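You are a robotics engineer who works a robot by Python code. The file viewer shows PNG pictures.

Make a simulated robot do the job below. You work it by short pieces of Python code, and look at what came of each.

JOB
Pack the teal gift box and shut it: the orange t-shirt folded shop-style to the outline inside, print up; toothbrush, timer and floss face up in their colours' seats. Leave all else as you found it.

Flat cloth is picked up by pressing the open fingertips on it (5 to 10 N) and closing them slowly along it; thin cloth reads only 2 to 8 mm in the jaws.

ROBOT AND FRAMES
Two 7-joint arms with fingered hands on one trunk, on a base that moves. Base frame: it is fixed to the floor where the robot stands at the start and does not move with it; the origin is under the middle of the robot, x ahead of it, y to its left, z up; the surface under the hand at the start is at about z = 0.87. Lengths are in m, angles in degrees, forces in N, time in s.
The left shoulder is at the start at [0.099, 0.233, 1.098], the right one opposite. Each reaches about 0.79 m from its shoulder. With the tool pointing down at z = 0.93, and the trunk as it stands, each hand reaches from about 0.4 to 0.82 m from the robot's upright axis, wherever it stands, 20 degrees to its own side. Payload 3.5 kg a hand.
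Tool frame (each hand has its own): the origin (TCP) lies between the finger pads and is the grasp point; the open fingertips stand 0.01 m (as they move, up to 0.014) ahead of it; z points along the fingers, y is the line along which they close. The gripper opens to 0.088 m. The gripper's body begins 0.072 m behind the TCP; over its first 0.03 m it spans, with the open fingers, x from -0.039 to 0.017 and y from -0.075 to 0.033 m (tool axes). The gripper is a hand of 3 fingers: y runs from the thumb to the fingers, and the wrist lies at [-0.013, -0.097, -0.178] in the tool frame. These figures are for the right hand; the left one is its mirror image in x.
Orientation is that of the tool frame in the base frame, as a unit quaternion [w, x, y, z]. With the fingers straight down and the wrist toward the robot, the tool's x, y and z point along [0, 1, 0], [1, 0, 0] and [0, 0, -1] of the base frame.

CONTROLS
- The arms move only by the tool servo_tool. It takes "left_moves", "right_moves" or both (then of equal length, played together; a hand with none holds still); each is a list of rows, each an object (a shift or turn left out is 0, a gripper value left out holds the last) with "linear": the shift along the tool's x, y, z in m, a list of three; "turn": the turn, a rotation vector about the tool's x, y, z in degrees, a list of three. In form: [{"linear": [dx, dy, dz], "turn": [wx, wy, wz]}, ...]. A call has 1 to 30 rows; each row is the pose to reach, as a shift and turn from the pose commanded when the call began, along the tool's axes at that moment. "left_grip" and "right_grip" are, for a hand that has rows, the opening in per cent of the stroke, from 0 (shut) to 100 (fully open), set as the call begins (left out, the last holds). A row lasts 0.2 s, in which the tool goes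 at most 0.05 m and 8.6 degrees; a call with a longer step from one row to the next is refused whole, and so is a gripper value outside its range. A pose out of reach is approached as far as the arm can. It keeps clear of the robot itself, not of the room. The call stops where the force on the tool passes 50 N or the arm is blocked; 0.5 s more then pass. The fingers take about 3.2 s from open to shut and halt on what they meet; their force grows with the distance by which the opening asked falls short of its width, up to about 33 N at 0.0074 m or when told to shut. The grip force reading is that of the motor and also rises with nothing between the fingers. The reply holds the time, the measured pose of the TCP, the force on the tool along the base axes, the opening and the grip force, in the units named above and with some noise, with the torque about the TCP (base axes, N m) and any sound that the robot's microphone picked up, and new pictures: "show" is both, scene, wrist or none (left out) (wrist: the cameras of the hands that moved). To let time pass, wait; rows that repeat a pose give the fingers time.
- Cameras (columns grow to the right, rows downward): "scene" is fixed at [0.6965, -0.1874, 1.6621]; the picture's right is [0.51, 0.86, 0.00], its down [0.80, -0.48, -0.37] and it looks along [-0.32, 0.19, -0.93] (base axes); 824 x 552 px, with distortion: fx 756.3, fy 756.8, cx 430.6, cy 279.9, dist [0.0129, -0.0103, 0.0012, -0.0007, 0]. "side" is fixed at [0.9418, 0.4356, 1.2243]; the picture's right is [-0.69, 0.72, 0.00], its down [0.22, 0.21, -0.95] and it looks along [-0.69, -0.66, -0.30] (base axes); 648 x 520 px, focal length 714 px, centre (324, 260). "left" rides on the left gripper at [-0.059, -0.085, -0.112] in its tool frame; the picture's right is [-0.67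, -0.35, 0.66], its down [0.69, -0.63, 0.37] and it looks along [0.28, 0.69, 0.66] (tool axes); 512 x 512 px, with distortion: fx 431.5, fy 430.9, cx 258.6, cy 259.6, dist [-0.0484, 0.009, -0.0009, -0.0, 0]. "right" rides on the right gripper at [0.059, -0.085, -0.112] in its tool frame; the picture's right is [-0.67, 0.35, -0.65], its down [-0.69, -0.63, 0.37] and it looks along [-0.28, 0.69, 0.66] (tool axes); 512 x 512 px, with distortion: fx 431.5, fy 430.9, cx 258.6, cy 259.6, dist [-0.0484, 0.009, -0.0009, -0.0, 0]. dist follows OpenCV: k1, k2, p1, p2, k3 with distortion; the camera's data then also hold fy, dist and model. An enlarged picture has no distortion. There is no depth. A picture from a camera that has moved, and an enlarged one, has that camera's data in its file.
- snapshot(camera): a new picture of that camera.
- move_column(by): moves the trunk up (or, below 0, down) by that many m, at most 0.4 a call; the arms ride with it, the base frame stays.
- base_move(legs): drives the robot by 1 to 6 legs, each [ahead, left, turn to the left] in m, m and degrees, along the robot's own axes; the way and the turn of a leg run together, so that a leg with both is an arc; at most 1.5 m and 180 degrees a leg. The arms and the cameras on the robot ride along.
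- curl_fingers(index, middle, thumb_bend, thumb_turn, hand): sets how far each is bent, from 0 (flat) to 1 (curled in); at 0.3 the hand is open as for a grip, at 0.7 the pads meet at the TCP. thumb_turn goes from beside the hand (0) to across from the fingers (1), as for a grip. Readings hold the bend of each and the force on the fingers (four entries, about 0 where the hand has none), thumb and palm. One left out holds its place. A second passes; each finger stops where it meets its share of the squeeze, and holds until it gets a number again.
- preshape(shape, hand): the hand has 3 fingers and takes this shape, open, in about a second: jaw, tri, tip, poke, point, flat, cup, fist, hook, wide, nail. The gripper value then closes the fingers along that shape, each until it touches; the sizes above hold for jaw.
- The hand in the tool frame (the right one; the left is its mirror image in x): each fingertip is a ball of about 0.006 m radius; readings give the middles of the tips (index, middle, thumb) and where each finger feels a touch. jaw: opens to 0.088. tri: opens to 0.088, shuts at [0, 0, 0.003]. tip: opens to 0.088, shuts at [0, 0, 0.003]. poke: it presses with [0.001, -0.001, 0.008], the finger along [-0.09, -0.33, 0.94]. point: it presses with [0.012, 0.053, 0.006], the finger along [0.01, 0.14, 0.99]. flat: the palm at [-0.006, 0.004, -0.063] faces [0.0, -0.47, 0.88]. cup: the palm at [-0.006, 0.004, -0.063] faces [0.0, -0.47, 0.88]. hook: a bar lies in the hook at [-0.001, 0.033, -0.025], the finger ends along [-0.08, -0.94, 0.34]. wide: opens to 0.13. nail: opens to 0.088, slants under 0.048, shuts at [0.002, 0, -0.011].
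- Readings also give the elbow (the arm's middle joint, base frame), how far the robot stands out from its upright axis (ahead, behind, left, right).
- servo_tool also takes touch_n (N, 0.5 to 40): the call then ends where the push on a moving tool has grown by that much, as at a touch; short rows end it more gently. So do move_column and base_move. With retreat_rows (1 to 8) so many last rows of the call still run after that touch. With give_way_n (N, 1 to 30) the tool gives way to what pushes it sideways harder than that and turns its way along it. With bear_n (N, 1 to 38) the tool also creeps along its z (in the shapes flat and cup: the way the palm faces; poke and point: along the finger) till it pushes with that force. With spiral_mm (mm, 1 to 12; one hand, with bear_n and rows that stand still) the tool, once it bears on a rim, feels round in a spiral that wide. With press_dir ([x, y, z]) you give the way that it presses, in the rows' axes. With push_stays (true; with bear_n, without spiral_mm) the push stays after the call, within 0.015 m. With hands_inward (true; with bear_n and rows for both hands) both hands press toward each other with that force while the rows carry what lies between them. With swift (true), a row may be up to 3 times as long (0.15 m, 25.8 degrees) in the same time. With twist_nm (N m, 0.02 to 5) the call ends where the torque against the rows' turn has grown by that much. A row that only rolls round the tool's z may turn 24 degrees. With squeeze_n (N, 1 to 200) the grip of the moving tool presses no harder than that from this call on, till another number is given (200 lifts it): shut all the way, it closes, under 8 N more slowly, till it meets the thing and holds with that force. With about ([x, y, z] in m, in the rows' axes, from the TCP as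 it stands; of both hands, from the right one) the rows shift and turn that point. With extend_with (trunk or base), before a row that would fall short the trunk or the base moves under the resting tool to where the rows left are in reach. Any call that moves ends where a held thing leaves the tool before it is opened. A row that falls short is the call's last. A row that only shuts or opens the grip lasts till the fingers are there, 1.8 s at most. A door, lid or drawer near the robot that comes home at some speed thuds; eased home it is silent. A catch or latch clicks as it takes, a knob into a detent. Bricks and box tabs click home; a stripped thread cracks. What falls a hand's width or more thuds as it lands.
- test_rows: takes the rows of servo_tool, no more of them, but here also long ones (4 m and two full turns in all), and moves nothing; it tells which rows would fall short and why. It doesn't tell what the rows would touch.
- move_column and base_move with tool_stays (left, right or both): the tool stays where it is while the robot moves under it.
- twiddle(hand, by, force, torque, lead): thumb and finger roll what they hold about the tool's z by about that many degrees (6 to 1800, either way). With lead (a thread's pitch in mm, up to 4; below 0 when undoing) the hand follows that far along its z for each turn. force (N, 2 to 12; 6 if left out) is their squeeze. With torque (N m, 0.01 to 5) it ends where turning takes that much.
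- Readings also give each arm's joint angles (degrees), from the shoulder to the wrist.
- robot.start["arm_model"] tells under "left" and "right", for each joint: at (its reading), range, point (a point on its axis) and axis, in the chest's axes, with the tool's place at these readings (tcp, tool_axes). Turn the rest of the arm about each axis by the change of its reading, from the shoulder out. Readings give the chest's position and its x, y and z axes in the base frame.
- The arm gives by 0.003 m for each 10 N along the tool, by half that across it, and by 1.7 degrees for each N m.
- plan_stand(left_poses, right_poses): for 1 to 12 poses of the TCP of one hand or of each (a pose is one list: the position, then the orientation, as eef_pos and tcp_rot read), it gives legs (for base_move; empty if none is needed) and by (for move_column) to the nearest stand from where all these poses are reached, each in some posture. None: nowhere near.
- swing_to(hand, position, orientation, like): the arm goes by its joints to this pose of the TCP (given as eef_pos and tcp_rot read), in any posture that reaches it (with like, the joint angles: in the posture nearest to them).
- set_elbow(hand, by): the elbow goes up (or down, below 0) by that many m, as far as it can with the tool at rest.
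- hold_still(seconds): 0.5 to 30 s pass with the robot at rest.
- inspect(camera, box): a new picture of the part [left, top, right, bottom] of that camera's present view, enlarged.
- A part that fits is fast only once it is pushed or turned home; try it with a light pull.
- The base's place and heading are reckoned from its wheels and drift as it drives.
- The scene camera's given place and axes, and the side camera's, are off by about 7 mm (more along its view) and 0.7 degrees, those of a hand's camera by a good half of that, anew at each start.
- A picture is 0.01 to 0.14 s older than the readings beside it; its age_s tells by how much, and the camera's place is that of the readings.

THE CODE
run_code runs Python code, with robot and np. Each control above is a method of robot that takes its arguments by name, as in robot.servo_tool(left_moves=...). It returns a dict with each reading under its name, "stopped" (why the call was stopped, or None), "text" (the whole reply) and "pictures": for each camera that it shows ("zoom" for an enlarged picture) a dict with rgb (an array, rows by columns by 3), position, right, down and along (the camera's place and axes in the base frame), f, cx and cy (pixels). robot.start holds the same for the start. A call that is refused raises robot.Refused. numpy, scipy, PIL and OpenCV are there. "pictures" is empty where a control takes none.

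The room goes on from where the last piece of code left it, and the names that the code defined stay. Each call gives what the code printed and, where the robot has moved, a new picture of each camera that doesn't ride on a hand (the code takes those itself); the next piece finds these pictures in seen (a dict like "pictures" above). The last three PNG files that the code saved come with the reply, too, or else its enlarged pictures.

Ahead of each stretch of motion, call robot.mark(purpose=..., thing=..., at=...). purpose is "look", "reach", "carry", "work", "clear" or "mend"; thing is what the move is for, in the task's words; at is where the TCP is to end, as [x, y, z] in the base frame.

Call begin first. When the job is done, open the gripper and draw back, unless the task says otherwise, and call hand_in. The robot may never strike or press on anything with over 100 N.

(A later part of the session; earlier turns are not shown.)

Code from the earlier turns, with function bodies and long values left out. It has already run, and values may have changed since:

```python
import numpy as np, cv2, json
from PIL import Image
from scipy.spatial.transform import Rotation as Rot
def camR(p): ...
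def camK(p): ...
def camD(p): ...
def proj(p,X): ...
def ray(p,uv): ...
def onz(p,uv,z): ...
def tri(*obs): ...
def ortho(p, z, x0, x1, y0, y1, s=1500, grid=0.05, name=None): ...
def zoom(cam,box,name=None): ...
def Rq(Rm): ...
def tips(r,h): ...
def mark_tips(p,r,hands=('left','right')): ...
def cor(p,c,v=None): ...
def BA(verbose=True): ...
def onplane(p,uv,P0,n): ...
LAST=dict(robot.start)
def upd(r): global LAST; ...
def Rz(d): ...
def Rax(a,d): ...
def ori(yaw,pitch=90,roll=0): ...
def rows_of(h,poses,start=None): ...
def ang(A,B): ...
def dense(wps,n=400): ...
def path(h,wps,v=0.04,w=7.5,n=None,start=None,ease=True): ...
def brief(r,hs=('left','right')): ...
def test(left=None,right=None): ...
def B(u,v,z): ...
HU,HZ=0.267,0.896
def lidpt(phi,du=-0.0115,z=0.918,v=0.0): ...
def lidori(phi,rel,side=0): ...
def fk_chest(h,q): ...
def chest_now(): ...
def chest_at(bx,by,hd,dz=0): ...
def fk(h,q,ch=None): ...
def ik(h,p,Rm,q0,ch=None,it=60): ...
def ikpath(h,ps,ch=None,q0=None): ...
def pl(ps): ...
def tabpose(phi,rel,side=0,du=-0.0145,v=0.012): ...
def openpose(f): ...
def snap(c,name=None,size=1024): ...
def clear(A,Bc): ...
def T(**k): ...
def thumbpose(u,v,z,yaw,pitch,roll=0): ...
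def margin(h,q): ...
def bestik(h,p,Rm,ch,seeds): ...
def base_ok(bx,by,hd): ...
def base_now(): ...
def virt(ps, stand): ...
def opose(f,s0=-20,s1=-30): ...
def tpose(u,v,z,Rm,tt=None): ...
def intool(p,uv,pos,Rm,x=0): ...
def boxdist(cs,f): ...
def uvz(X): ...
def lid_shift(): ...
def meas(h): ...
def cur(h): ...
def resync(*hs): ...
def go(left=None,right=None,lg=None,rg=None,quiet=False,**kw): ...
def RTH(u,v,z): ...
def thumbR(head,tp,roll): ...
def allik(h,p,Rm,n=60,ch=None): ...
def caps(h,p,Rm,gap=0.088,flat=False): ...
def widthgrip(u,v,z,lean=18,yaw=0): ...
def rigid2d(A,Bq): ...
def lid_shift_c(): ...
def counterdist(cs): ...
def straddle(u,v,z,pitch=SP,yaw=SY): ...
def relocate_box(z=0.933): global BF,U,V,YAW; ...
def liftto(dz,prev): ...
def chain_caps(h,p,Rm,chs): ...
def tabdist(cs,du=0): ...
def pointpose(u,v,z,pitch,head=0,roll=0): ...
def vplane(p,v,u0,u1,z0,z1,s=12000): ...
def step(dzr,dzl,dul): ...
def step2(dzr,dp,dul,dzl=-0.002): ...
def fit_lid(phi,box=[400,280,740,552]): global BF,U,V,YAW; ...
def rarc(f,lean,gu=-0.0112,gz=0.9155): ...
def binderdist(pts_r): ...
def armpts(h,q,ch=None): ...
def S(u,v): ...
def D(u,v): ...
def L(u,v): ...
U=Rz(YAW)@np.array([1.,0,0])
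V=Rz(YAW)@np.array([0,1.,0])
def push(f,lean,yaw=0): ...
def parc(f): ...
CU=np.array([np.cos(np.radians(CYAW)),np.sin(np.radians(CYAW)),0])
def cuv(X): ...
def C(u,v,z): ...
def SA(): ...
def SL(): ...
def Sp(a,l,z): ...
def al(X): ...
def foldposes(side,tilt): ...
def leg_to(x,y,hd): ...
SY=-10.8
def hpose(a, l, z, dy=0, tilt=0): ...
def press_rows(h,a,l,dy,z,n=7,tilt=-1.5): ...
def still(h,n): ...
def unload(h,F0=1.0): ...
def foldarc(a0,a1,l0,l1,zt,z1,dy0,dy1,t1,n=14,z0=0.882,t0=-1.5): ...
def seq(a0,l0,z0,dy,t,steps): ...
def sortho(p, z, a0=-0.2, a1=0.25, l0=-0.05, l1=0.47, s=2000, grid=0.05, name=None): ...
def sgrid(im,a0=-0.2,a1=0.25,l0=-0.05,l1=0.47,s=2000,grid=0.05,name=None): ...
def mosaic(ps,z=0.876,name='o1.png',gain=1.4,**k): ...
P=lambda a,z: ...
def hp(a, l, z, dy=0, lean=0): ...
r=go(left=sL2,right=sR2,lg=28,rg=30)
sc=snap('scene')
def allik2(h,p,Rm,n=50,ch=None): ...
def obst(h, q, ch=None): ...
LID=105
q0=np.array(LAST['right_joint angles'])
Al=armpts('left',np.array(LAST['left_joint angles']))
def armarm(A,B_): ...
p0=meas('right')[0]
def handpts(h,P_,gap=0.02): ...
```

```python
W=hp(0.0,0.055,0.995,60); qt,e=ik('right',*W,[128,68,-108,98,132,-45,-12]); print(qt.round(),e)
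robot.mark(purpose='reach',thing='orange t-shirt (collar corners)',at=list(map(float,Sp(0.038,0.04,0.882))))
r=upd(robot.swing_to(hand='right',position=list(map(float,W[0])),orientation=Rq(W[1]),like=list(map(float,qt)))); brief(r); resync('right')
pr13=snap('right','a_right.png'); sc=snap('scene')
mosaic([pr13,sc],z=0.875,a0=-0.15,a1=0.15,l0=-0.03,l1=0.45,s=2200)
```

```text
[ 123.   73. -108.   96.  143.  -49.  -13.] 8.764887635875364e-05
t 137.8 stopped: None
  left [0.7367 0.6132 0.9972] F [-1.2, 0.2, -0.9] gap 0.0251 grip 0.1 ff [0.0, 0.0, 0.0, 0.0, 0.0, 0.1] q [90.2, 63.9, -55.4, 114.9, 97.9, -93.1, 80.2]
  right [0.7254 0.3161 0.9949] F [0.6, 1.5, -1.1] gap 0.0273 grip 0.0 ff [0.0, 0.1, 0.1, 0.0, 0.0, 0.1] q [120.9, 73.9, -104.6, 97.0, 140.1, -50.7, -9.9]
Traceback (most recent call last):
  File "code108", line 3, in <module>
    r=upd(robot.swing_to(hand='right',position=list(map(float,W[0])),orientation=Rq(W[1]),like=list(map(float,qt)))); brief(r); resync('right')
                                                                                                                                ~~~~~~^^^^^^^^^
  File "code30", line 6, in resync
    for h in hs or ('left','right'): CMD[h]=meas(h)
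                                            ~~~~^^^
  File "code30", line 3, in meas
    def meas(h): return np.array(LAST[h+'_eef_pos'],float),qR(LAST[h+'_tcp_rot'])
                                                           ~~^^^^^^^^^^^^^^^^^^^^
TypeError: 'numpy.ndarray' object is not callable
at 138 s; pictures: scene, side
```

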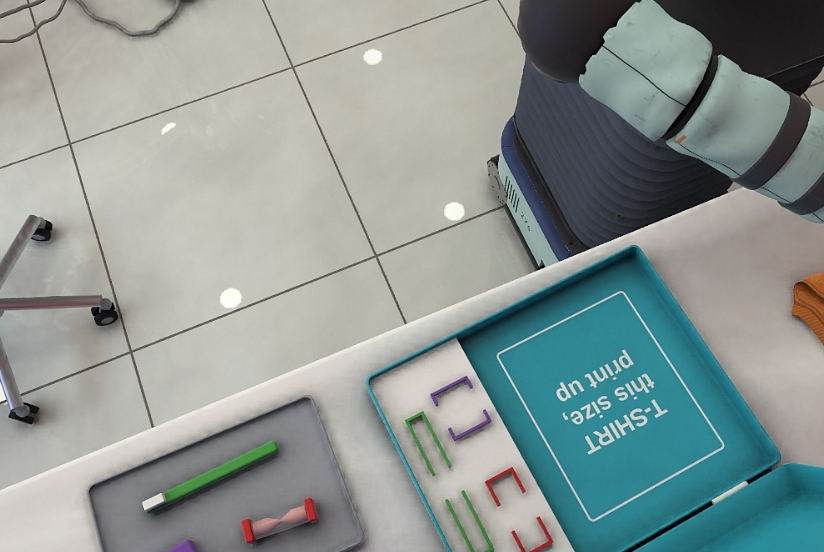

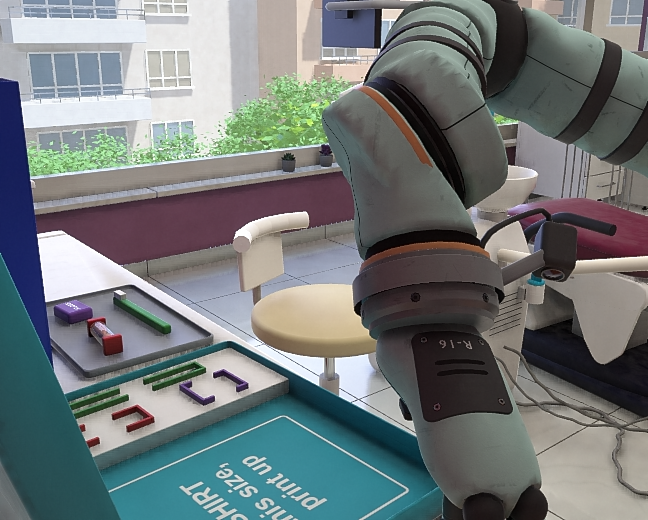

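```python
def qR(q): return Rot.from_quat([q[1],q[2],q[3],q[0]]).as_matrix()
resync('right')
pr13=snap('right','a_right.png'); sc=snap('scene')
mosaic([pr13,sc],z=0.875,a0=-0.15,a1=0.15,l0=-0.03,l1=0.45,s=2200)
print(al(meas('right')[0]),ang(meas('right')[1],W[1]))
```

```text
[0.0001 0.0551 0.9949] 0.12810152636330033
at 138 s; pictures: a_right.png, o1.png
```

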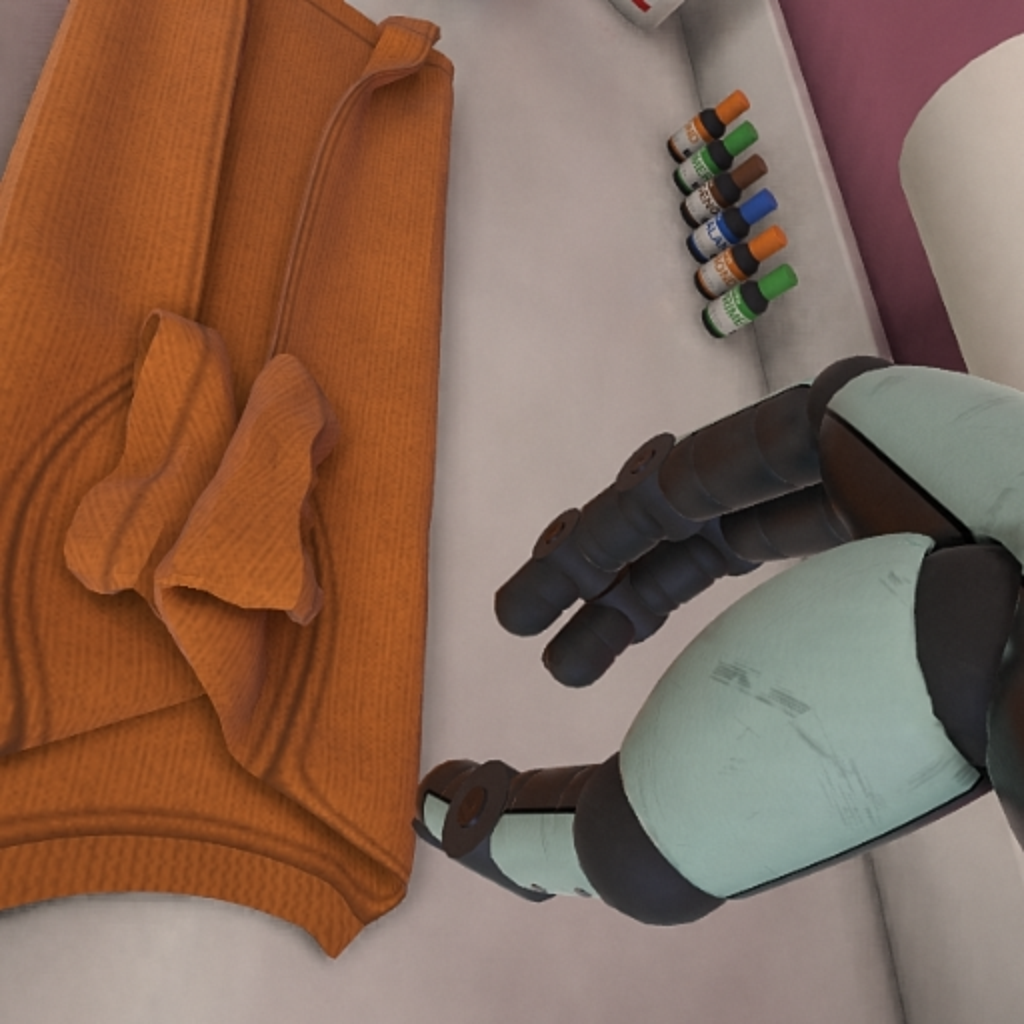

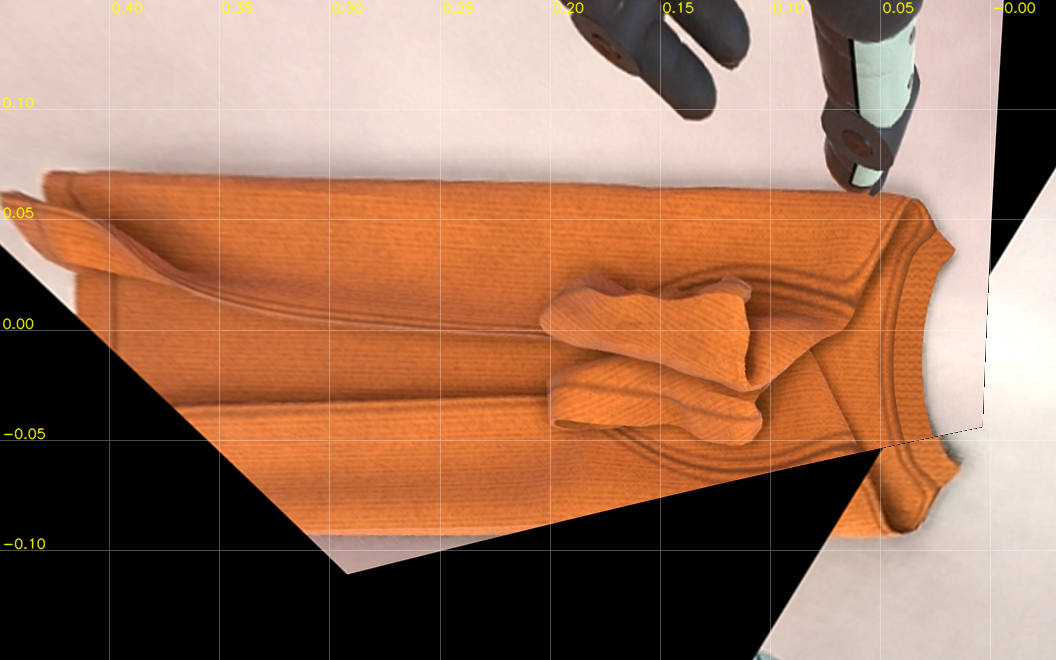

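```python
def hp(a,l,z,dy=0,lean=0,pit=88.5): return (Sp(a,l,z),Rax(SA(),-lean)@ori(SY+dy,pit))
gR=(0.040,0.042); gL=(-0.074,0.0385); dR,dL=70,-58
pR=path('right',[hp(0.036,0.043,0.94,dR-2),hp(*gR,0.903,dR)],n=10)
pL=path('left',[hp(-0.07,0.14,0.985,-50),hp(-0.074,0.05,0.945,dL),hp(*gL,0.903,dL)],n=10)
print(np.round(np.linalg.norm(np.diff([p for p,_ in pL],axis=0),axis=1),3))
qsL=ikpath('left',pL); qsR=ikpath('right',pR)
print([armarm(armpts('left',a[0]),armpts('right',b[0])) for a,b in zip(qsL,qsR)],obst('right',qsR[-1][0]))
eR=[hp(0.043,0.21,1.03,68,0),hp(0.046,0.365,0.905,64,12)]; eL=[hp(-0.07,0.21,1.03,-57,0),hp(-0.068,0.365,0.905,-55,15)]
print(T(left=pL+eL,right=pR+eR))
t_=T(left=pL,right=pR); assert t_.startswith('every'),t_
r=go(left=pL,right=pR)
pl14=snap('left','a_left.png'); pr14=snap('right','a_right.png'); sc=snap('scene')
print([al(t) for t in tips(LAST,'left')],[al(t) for t in tips(LAST,'right')])
im=np.hstack([sortho(p,0.873,a0=-0.12,a1=0.08,l0=-0.02,l1=0.1,s=3500,grid=0.02) for p in (pl14,pr14,sc)]); Image.fromarray(im).save('o1.png')
```

```text
[0.041 0.041 0.041 0.041 0.041 0.041 0.041 0.033 0.014]
[np.float64(0.195), np.float64(0.156), np.float64(0.123), np.float64(0.094), np.float64(0.072), np.float64(0.058), np.float64(0.05), np.float64(0.03), np.float64(0.031), np.float64(0.034)] {'roll': 0.183, 'spray': 0.415, 'lid': 0.052, 'low': 0.023, 'binder': 0.312}
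every row is in reach
t 140.9 stopped: None
  left [0.6524 0.3125 0.9   ] F [0.5, 0.6, 1.0] gap 0.0251 grip 0.0 ff [0.1, 0.1, 0.0, 0.0, 0.0, 0.1] q [92.3, 13.7, -62.8, 81.1, 82.0, -74.5, 46.2]
  right [0.762  0.2958 0.9031] F [0.0, 0.1, 0.5] gap 0.0273 grip 0.1 ff [0.1, 0.0, 0.0, 0.1, 0.1, 0.0] q [99.7, 66.1, -92.3, 81.7, 145.2, -53.7, -33.0]
  > left joints allow a turn about the tool's z of: [70.0, -80.0]
  > right joints allow a turn about the tool's z of: [30.0, -70.0]
  (resync left 0.0043 0.2 )
[array([-0.0649,  0.0188,  0.8979]), array([-0.0536,  0.0274,  0.8976]), array([-0.0816,  0.0545,  0.8972])] [array([0.0413, 0.0615, 0.9011]), array([0.0553, 0.0563, 0.9002]), array([0.0329, 0.0231, 0.9002])]
at 141 s; pictures: scene, side, a_left.png, a_right.png, o1.png
```

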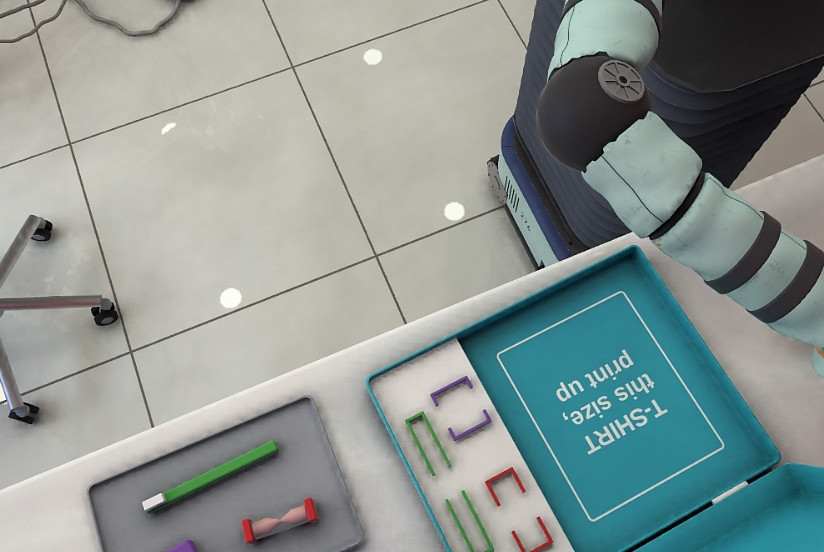

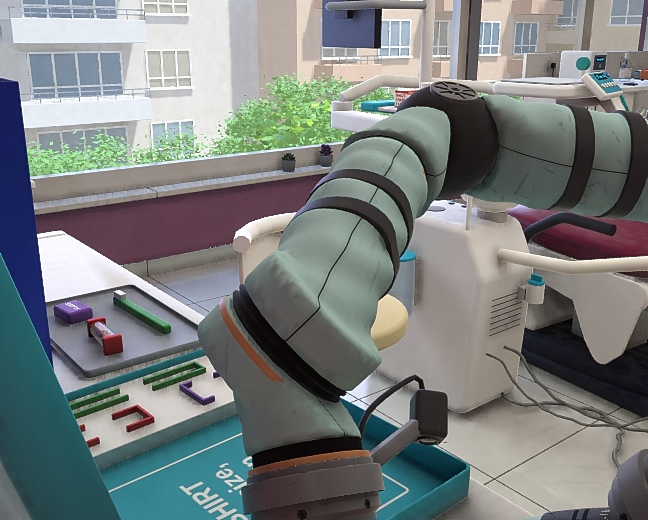

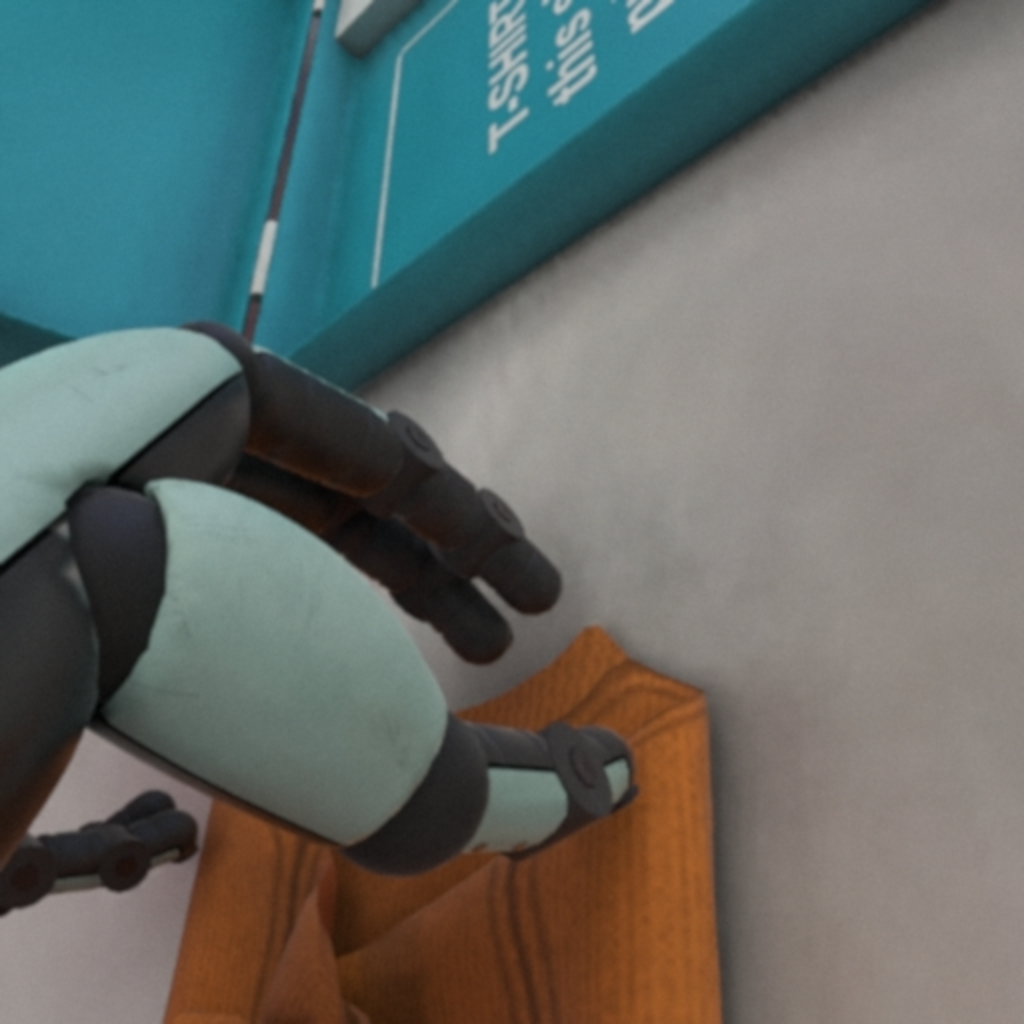

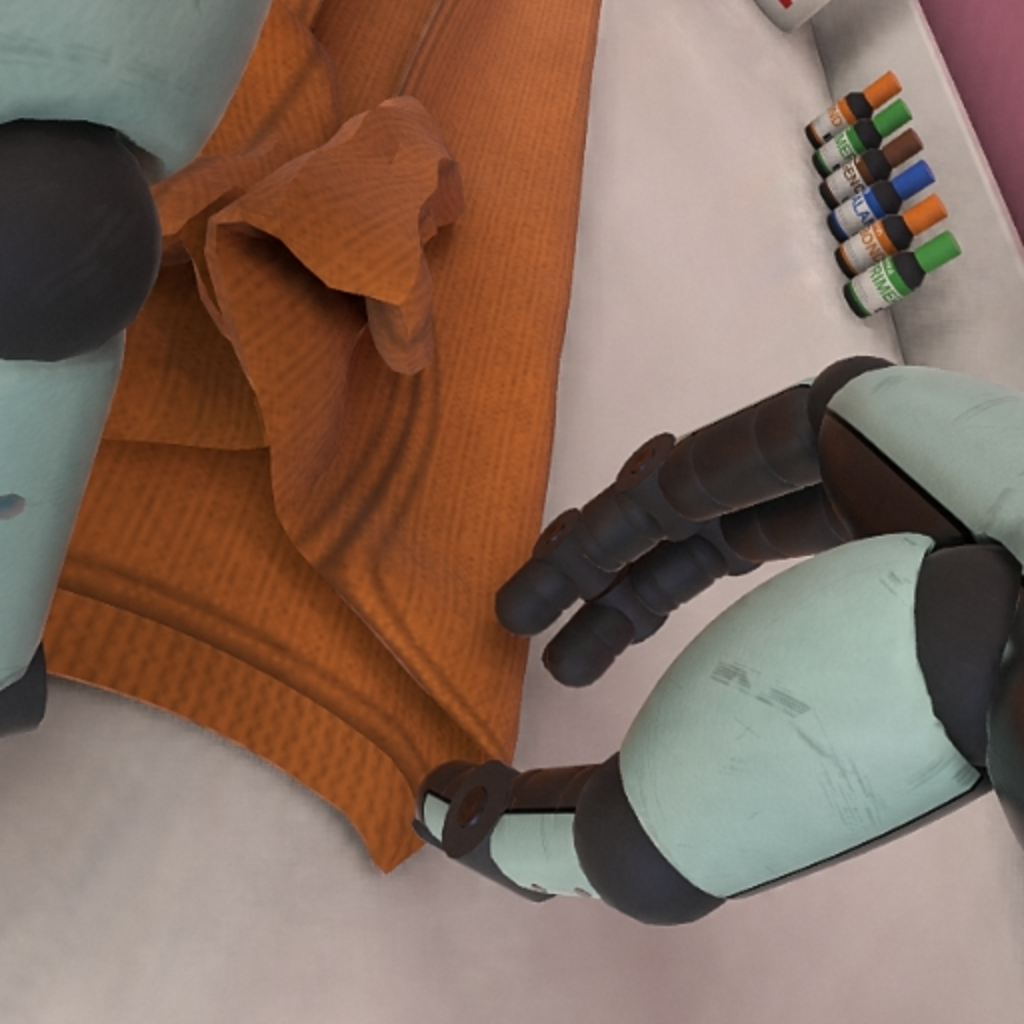

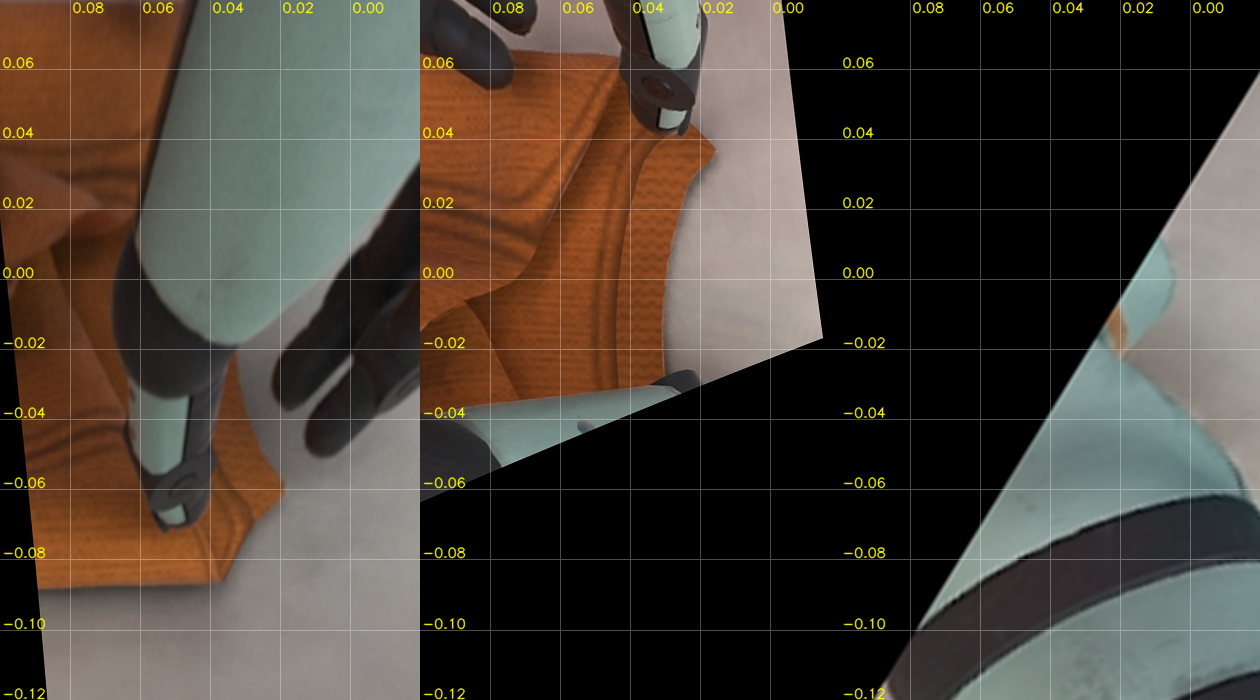

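```python
print(al(meas('left')[0]),al(meas('right')[0]))
gL=(-0.0705,0.042); gR=(0.0405,0.0432)
def prs(h,P_,n=8): return path(h,[P_],n=2,ease=False)+[P_]*(n-2)
robot.mark(purpose='work',thing='orange t-shirt: pinch the collar corners',at=list(map(float,Sp(*gR,0.882))))
r=go(left=prs('left',hp(*gL,0.886,dL)),right=prs('right',hp(*gR,0.886,dR)),bear_n=8)
FL,FR=LAST['left_ft_force'][2],LAST['right_ft_force'][2]
if min(FL,FR)>5 and not r['stopped']:
    r=go(left=still('left',5),right=still('right',5),lg=0,rg=0,bear_n=8,squeeze_n=15)
pl15=snap('left','a_left.png'); pr15=snap('right','a_right.png')
print([al(t) for t in tips(LAST,'left')],[al(t) for t in tips(LAST,'right')])
```

```text
[-0.071   0.0379  0.9   ] [0.0398 0.042  0.9031]
t 143.0 stopped: None
  left [0.653  0.3172 0.8832] F [-0.6, 2.7, 8.0] gap 0.0235 grip 0.0 ff [0.1, 0.0, 0.0, 0.0, 0.0, 0.0] q [90.2, 13.8, -63.6, 81.0, 80.3, -73.0, 45.0]
  right [0.763  0.2971 0.8824] F [1.1, -0.9, 8.7] gap 0.0253 grip 0.1 ff [0.0, 0.0, 0.0, 0.1, 0.0, 0.0] q [96.6, 64.7, -91.2, 80.5, 144.1, -51.8, -35.4]
  > left joints allow a turn about the tool's z of: [70.0, -80.0]
  > right joints allow a turn about the tool's z of: [30.0, -70.0]
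  (resync left 0.003 0.2 )
  (resync right 0.0036 0.3 )
t 145.8 stopped: None
  left [0.653  0.3172 0.8818] F [0.3, 1.9, 6.8] gap 0.0 grip 15.0 ff [0.0, 0.0, 0.0, 0.0, 0.0, 0.0] q [90.0, 13.7, -63.6, 81.1, 79.8, -72.8, 45.1]
  right [0.7627 0.2983 0.8827] F [0.1, -0.4, 6.6] gap 0.0 grip 15.0 ff [0.0, 0.0, 0.0, 0.0, 0.0, 0.0] q [96.8, 64.5, -91.4, 80.5, 144.0, -52.1, -34.9]
  > left joints allow a turn about the tool's z of: [70.0, -80.0]
  > right joints allow a turn about the tool's z of: [30.0, -70.0]
  (resync left 0.0014 0.3 )
  (resync right 0.0013 0.3 )
[array([-0.0755,  0.0411,  0.8795]), array([-0.0645,  0.0504,  0.8789]), array([-0.069 ,  0.0435,  0.8804])] [array([0.0365, 0.0494, 0.8787]), array([0.0486, 0.0421, 0.8794]), array([0.0369, 0.0376, 0.879 ])]
at 146 s; pictures: scene, side, a_left.png, a_right.png
```

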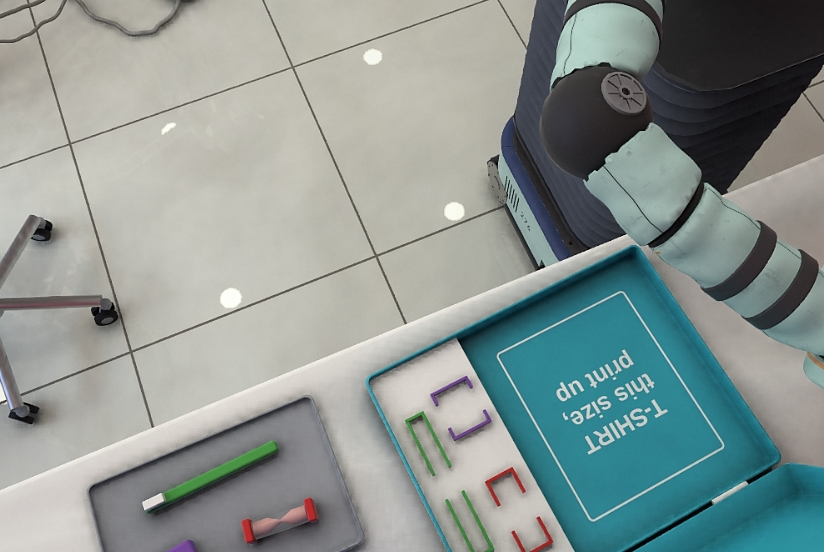

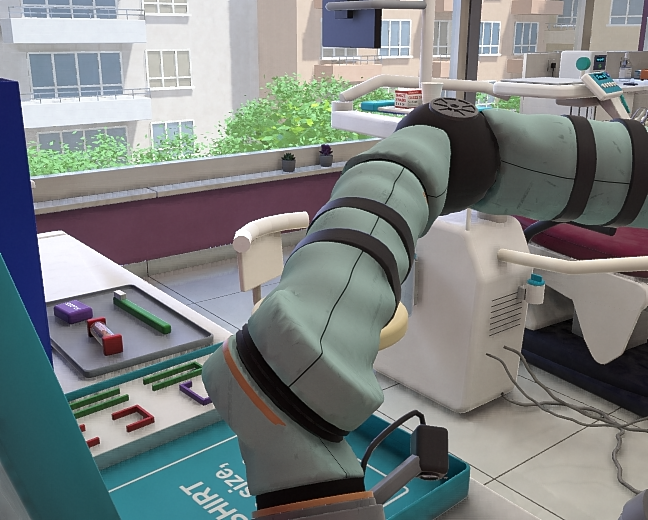

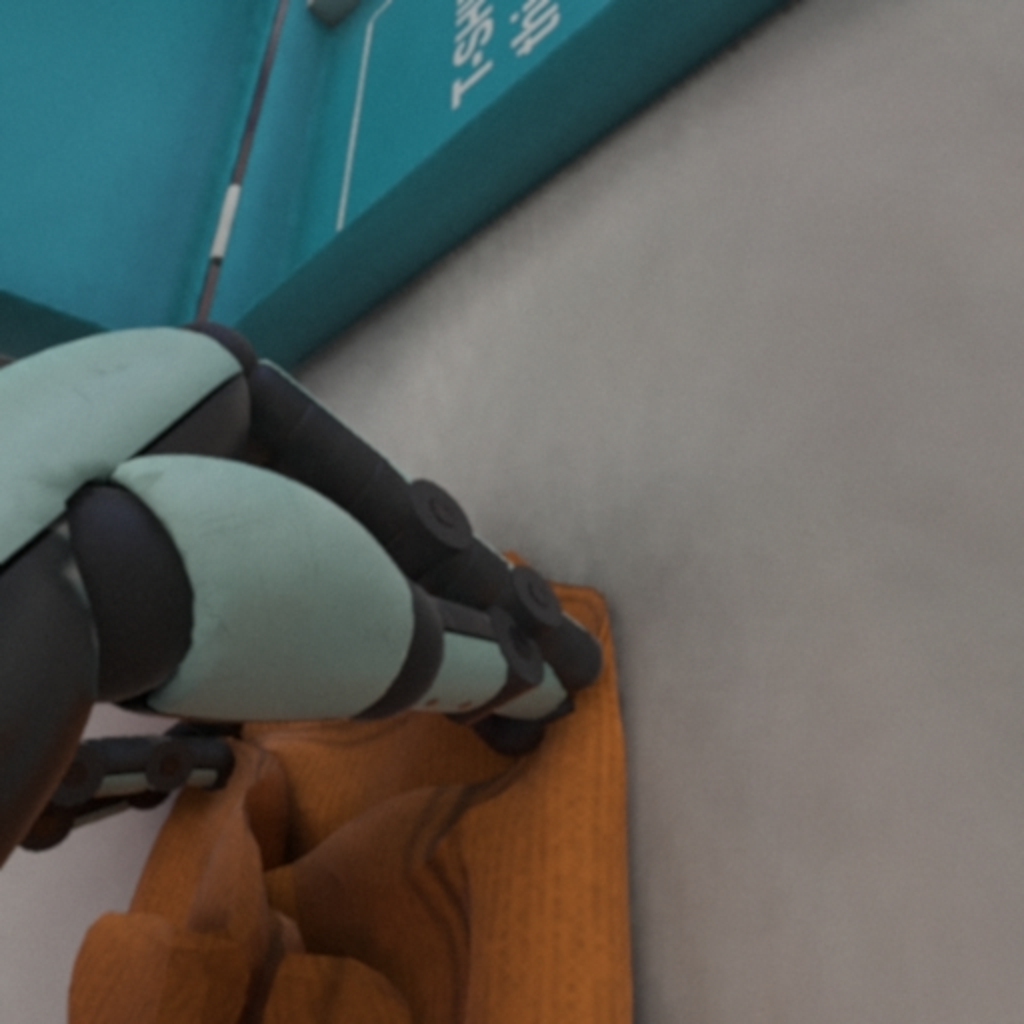

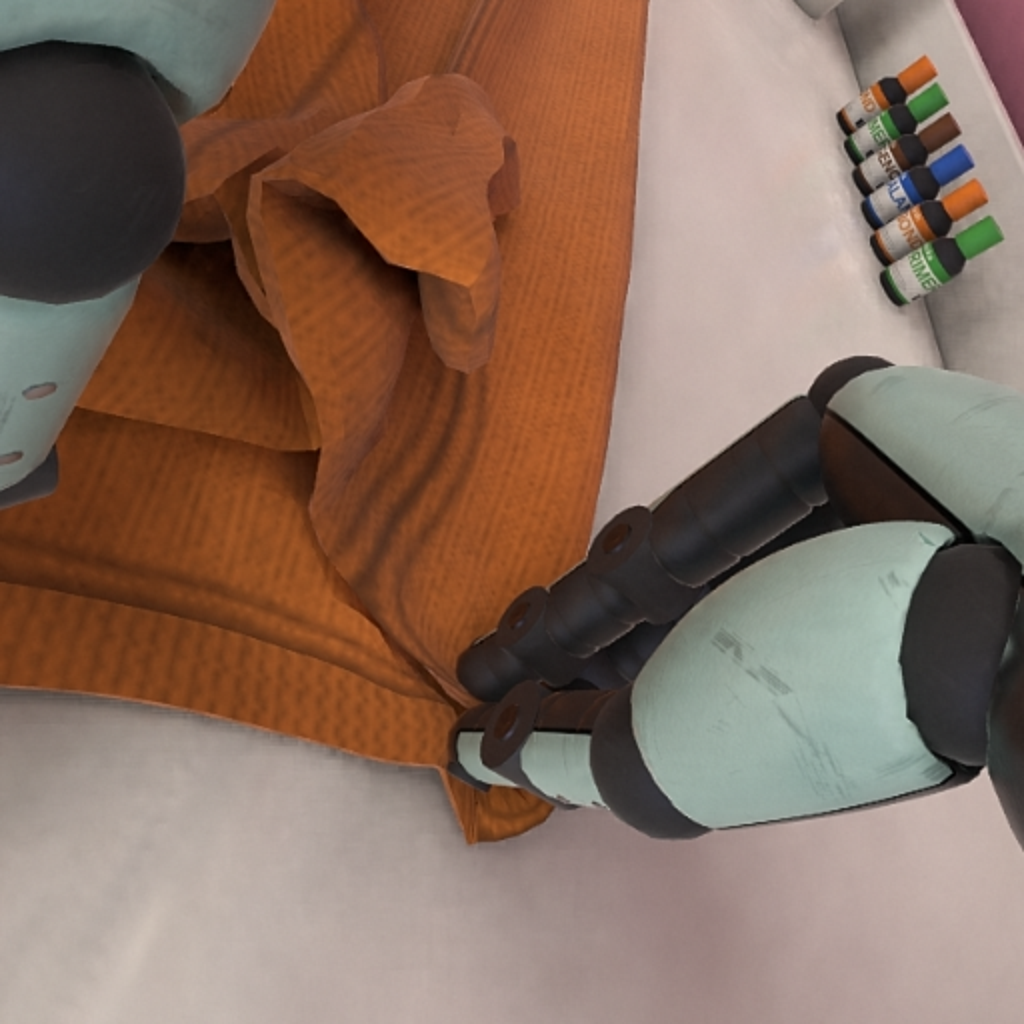

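```python
unload('left')
P_=hp(-0.068,0.040,0.903,-65,0,91)
robot.mark(purpose='mend',thing='orange t-shirt: near collar corner, pinch again',at=list(map(float,Sp(-0.068,0.04,0.882))))
r=go(left=[hp(-0.0705,0.042,0.893,-59),hp(-0.069,0.041,0.90,-62,0,90),P_],lg=38)
pl16=snap('left','a_left.png'); pr16=snap('right')
print([al(t) for t in tips(LAST,'left')])
im=np.hstack([sortho(p,0.873,a0=-0.12,a1=0.08,l0=-0.02,l1=0.12,s=4000,grid=0.02) for p in (pl16,pr16)]); Image.fromarray(im).save('o1.png')
```

```text
t 147.4 stopped: None
  left [0.6562 0.313  0.9007] F [0.1, 1.3, 1.0] gap 0.0301 grip 0.1 ff [0.1, 0.0, 0.0, 0.0, 0.1, 0.0] q [93.1, 12.2, -61.4, 75.4, 89.5, -75.2, 33.6]
  > left joints allow a turn about the tool's z of: [50.0, -80.0]
[array([-0.0616,  0.0165,  0.8962]), array([-0.0497,  0.0224,  0.8966]), array([-0.0772,  0.0595,  0.8981])]
at 147 s; pictures: scene, side, a_left.png, o1.png
```

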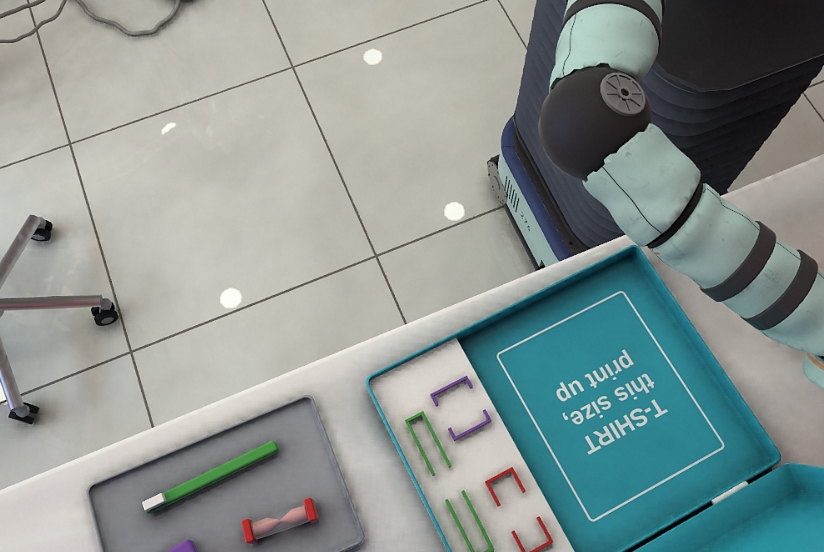

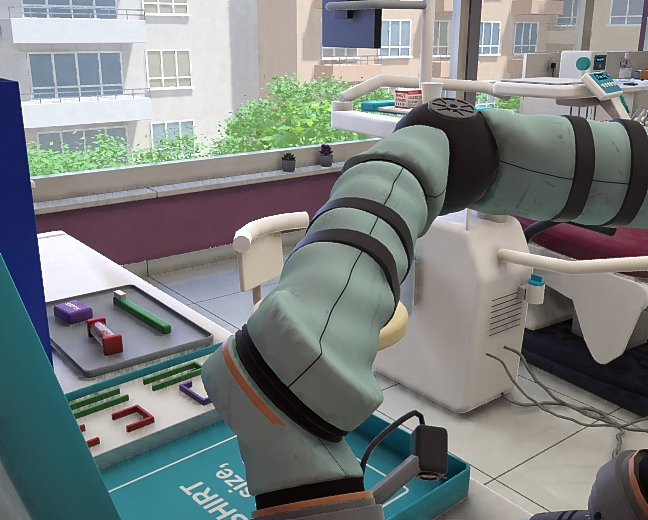

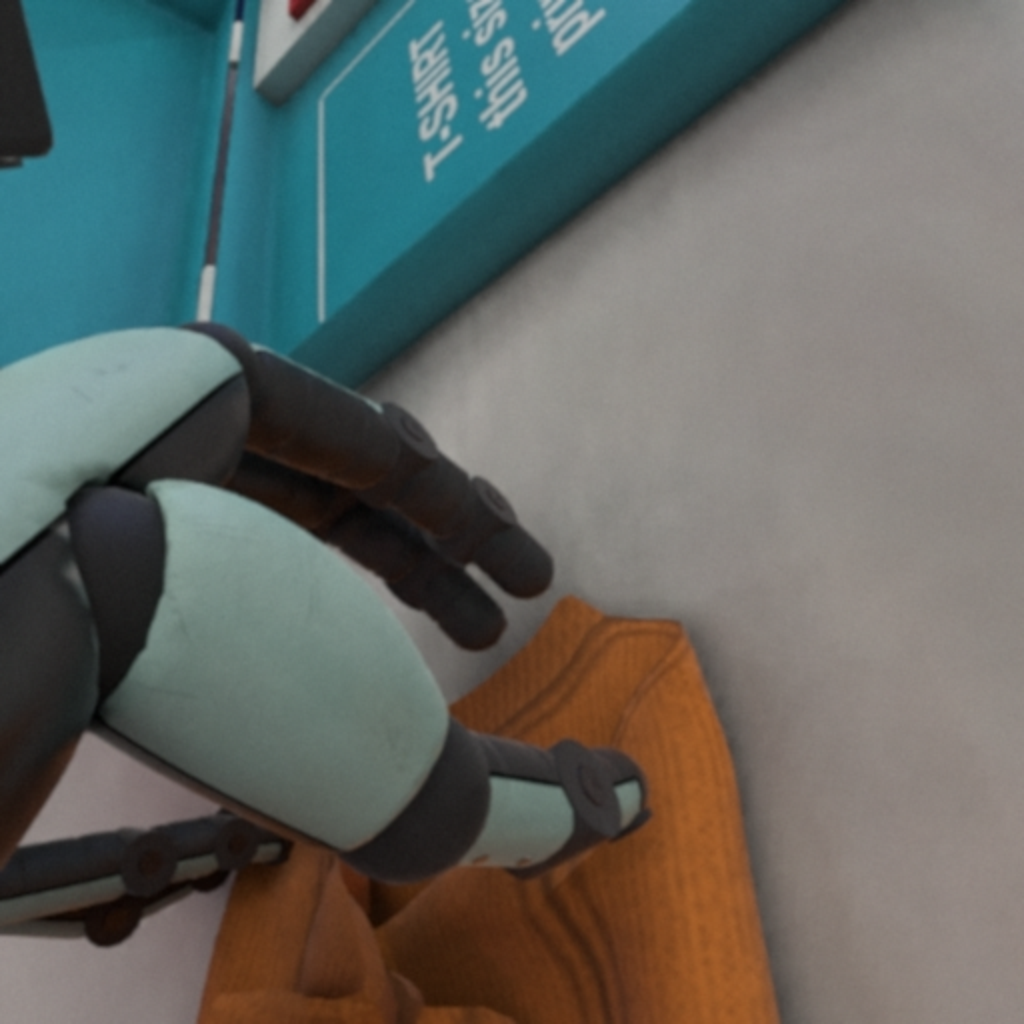

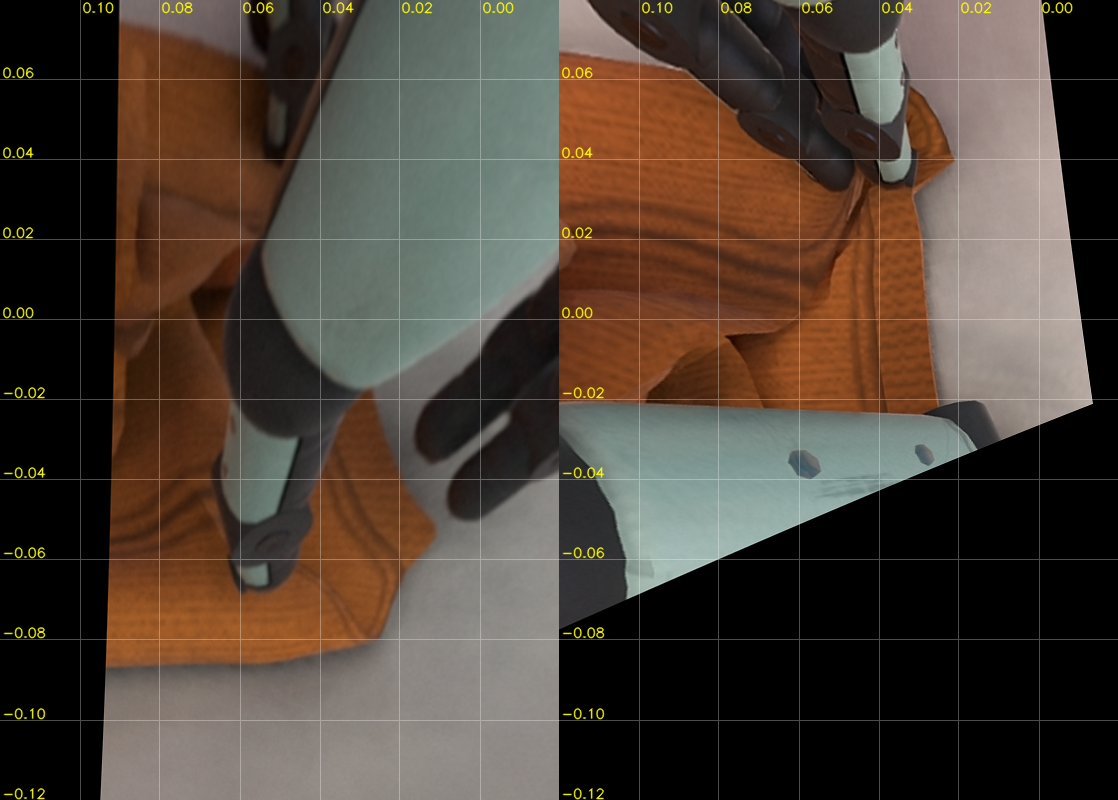

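```python
gL=(-0.0655,0.0475); dL=-65
r=go(left=prs('left',hp(*gL,0.886,dL,0,90.7)),bear_n=9)
print([al(t) for t in tips(LAST,'left')],LAST['left_fingertips'])
if LAST['left_ft_force'][2]>5 and not r['stopped']:
    r=go(left=still('left',6),lg=0,bear_n=9,squeeze_n=15)
pl17=snap('left','a_left.png'); pr17=snap('right','a_right.png')
print([al(t) for t in tips(LAST,'left')],LAST['left_fingertips'])
```

```text
t 149.5 stopped: None
  left [0.6602 0.3207 0.8818] F [0.4, 0.2, 9.0] gap 0.0343 grip 0.1 ff [0.0, 0.0, 0.0, 0.0, 0.0, 0.0] q [90.6, 12.9, -62.1, 75.9, 87.7, -73.6, 32.1]
  > left joints allow a turn about the tool's z of: [50.0, -90.0]
  (resync left 0.0043 0.4 )
[array([-0.0591,  0.0248,  0.8773]), array([-0.0463,  0.0306,  0.8782]), array([-0.0747,  0.069 ,  0.8805])] [[-0.0044, 0.023, 0.0041], [0.0097, 0.0231, 0.0032], [0.0002, -0.0237, 0.0017]]
t 152.5 stopped: None
  left [0.6603 0.3208 0.8817] F [0.5, 1.5, 9.3] gap 0.0 grip 15.1 ff [0.0, 0.1, 0.1, 0.1, 0.1, 0.1] q [90.7, 12.9, -62.1, 75.8, 87.7, -73.7, 32.1]
  > left joints allow a turn about the tool's z of: [50.0, -90.0]
  (resync left 0.0002 0.1 )
[array([-0.0698,  0.0462,  0.8799]), array([-0.0564,  0.0531,  0.8785]), array([-0.0692,  0.0589,  0.8809])] [[-0.0052, -0.0009, 0.0018], [0.0099, -0.0015, 0.0033], [0.0008, -0.0122, 0.001]]
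at 153 s; pictures: scene, side, a_left.png, a_right.png
```

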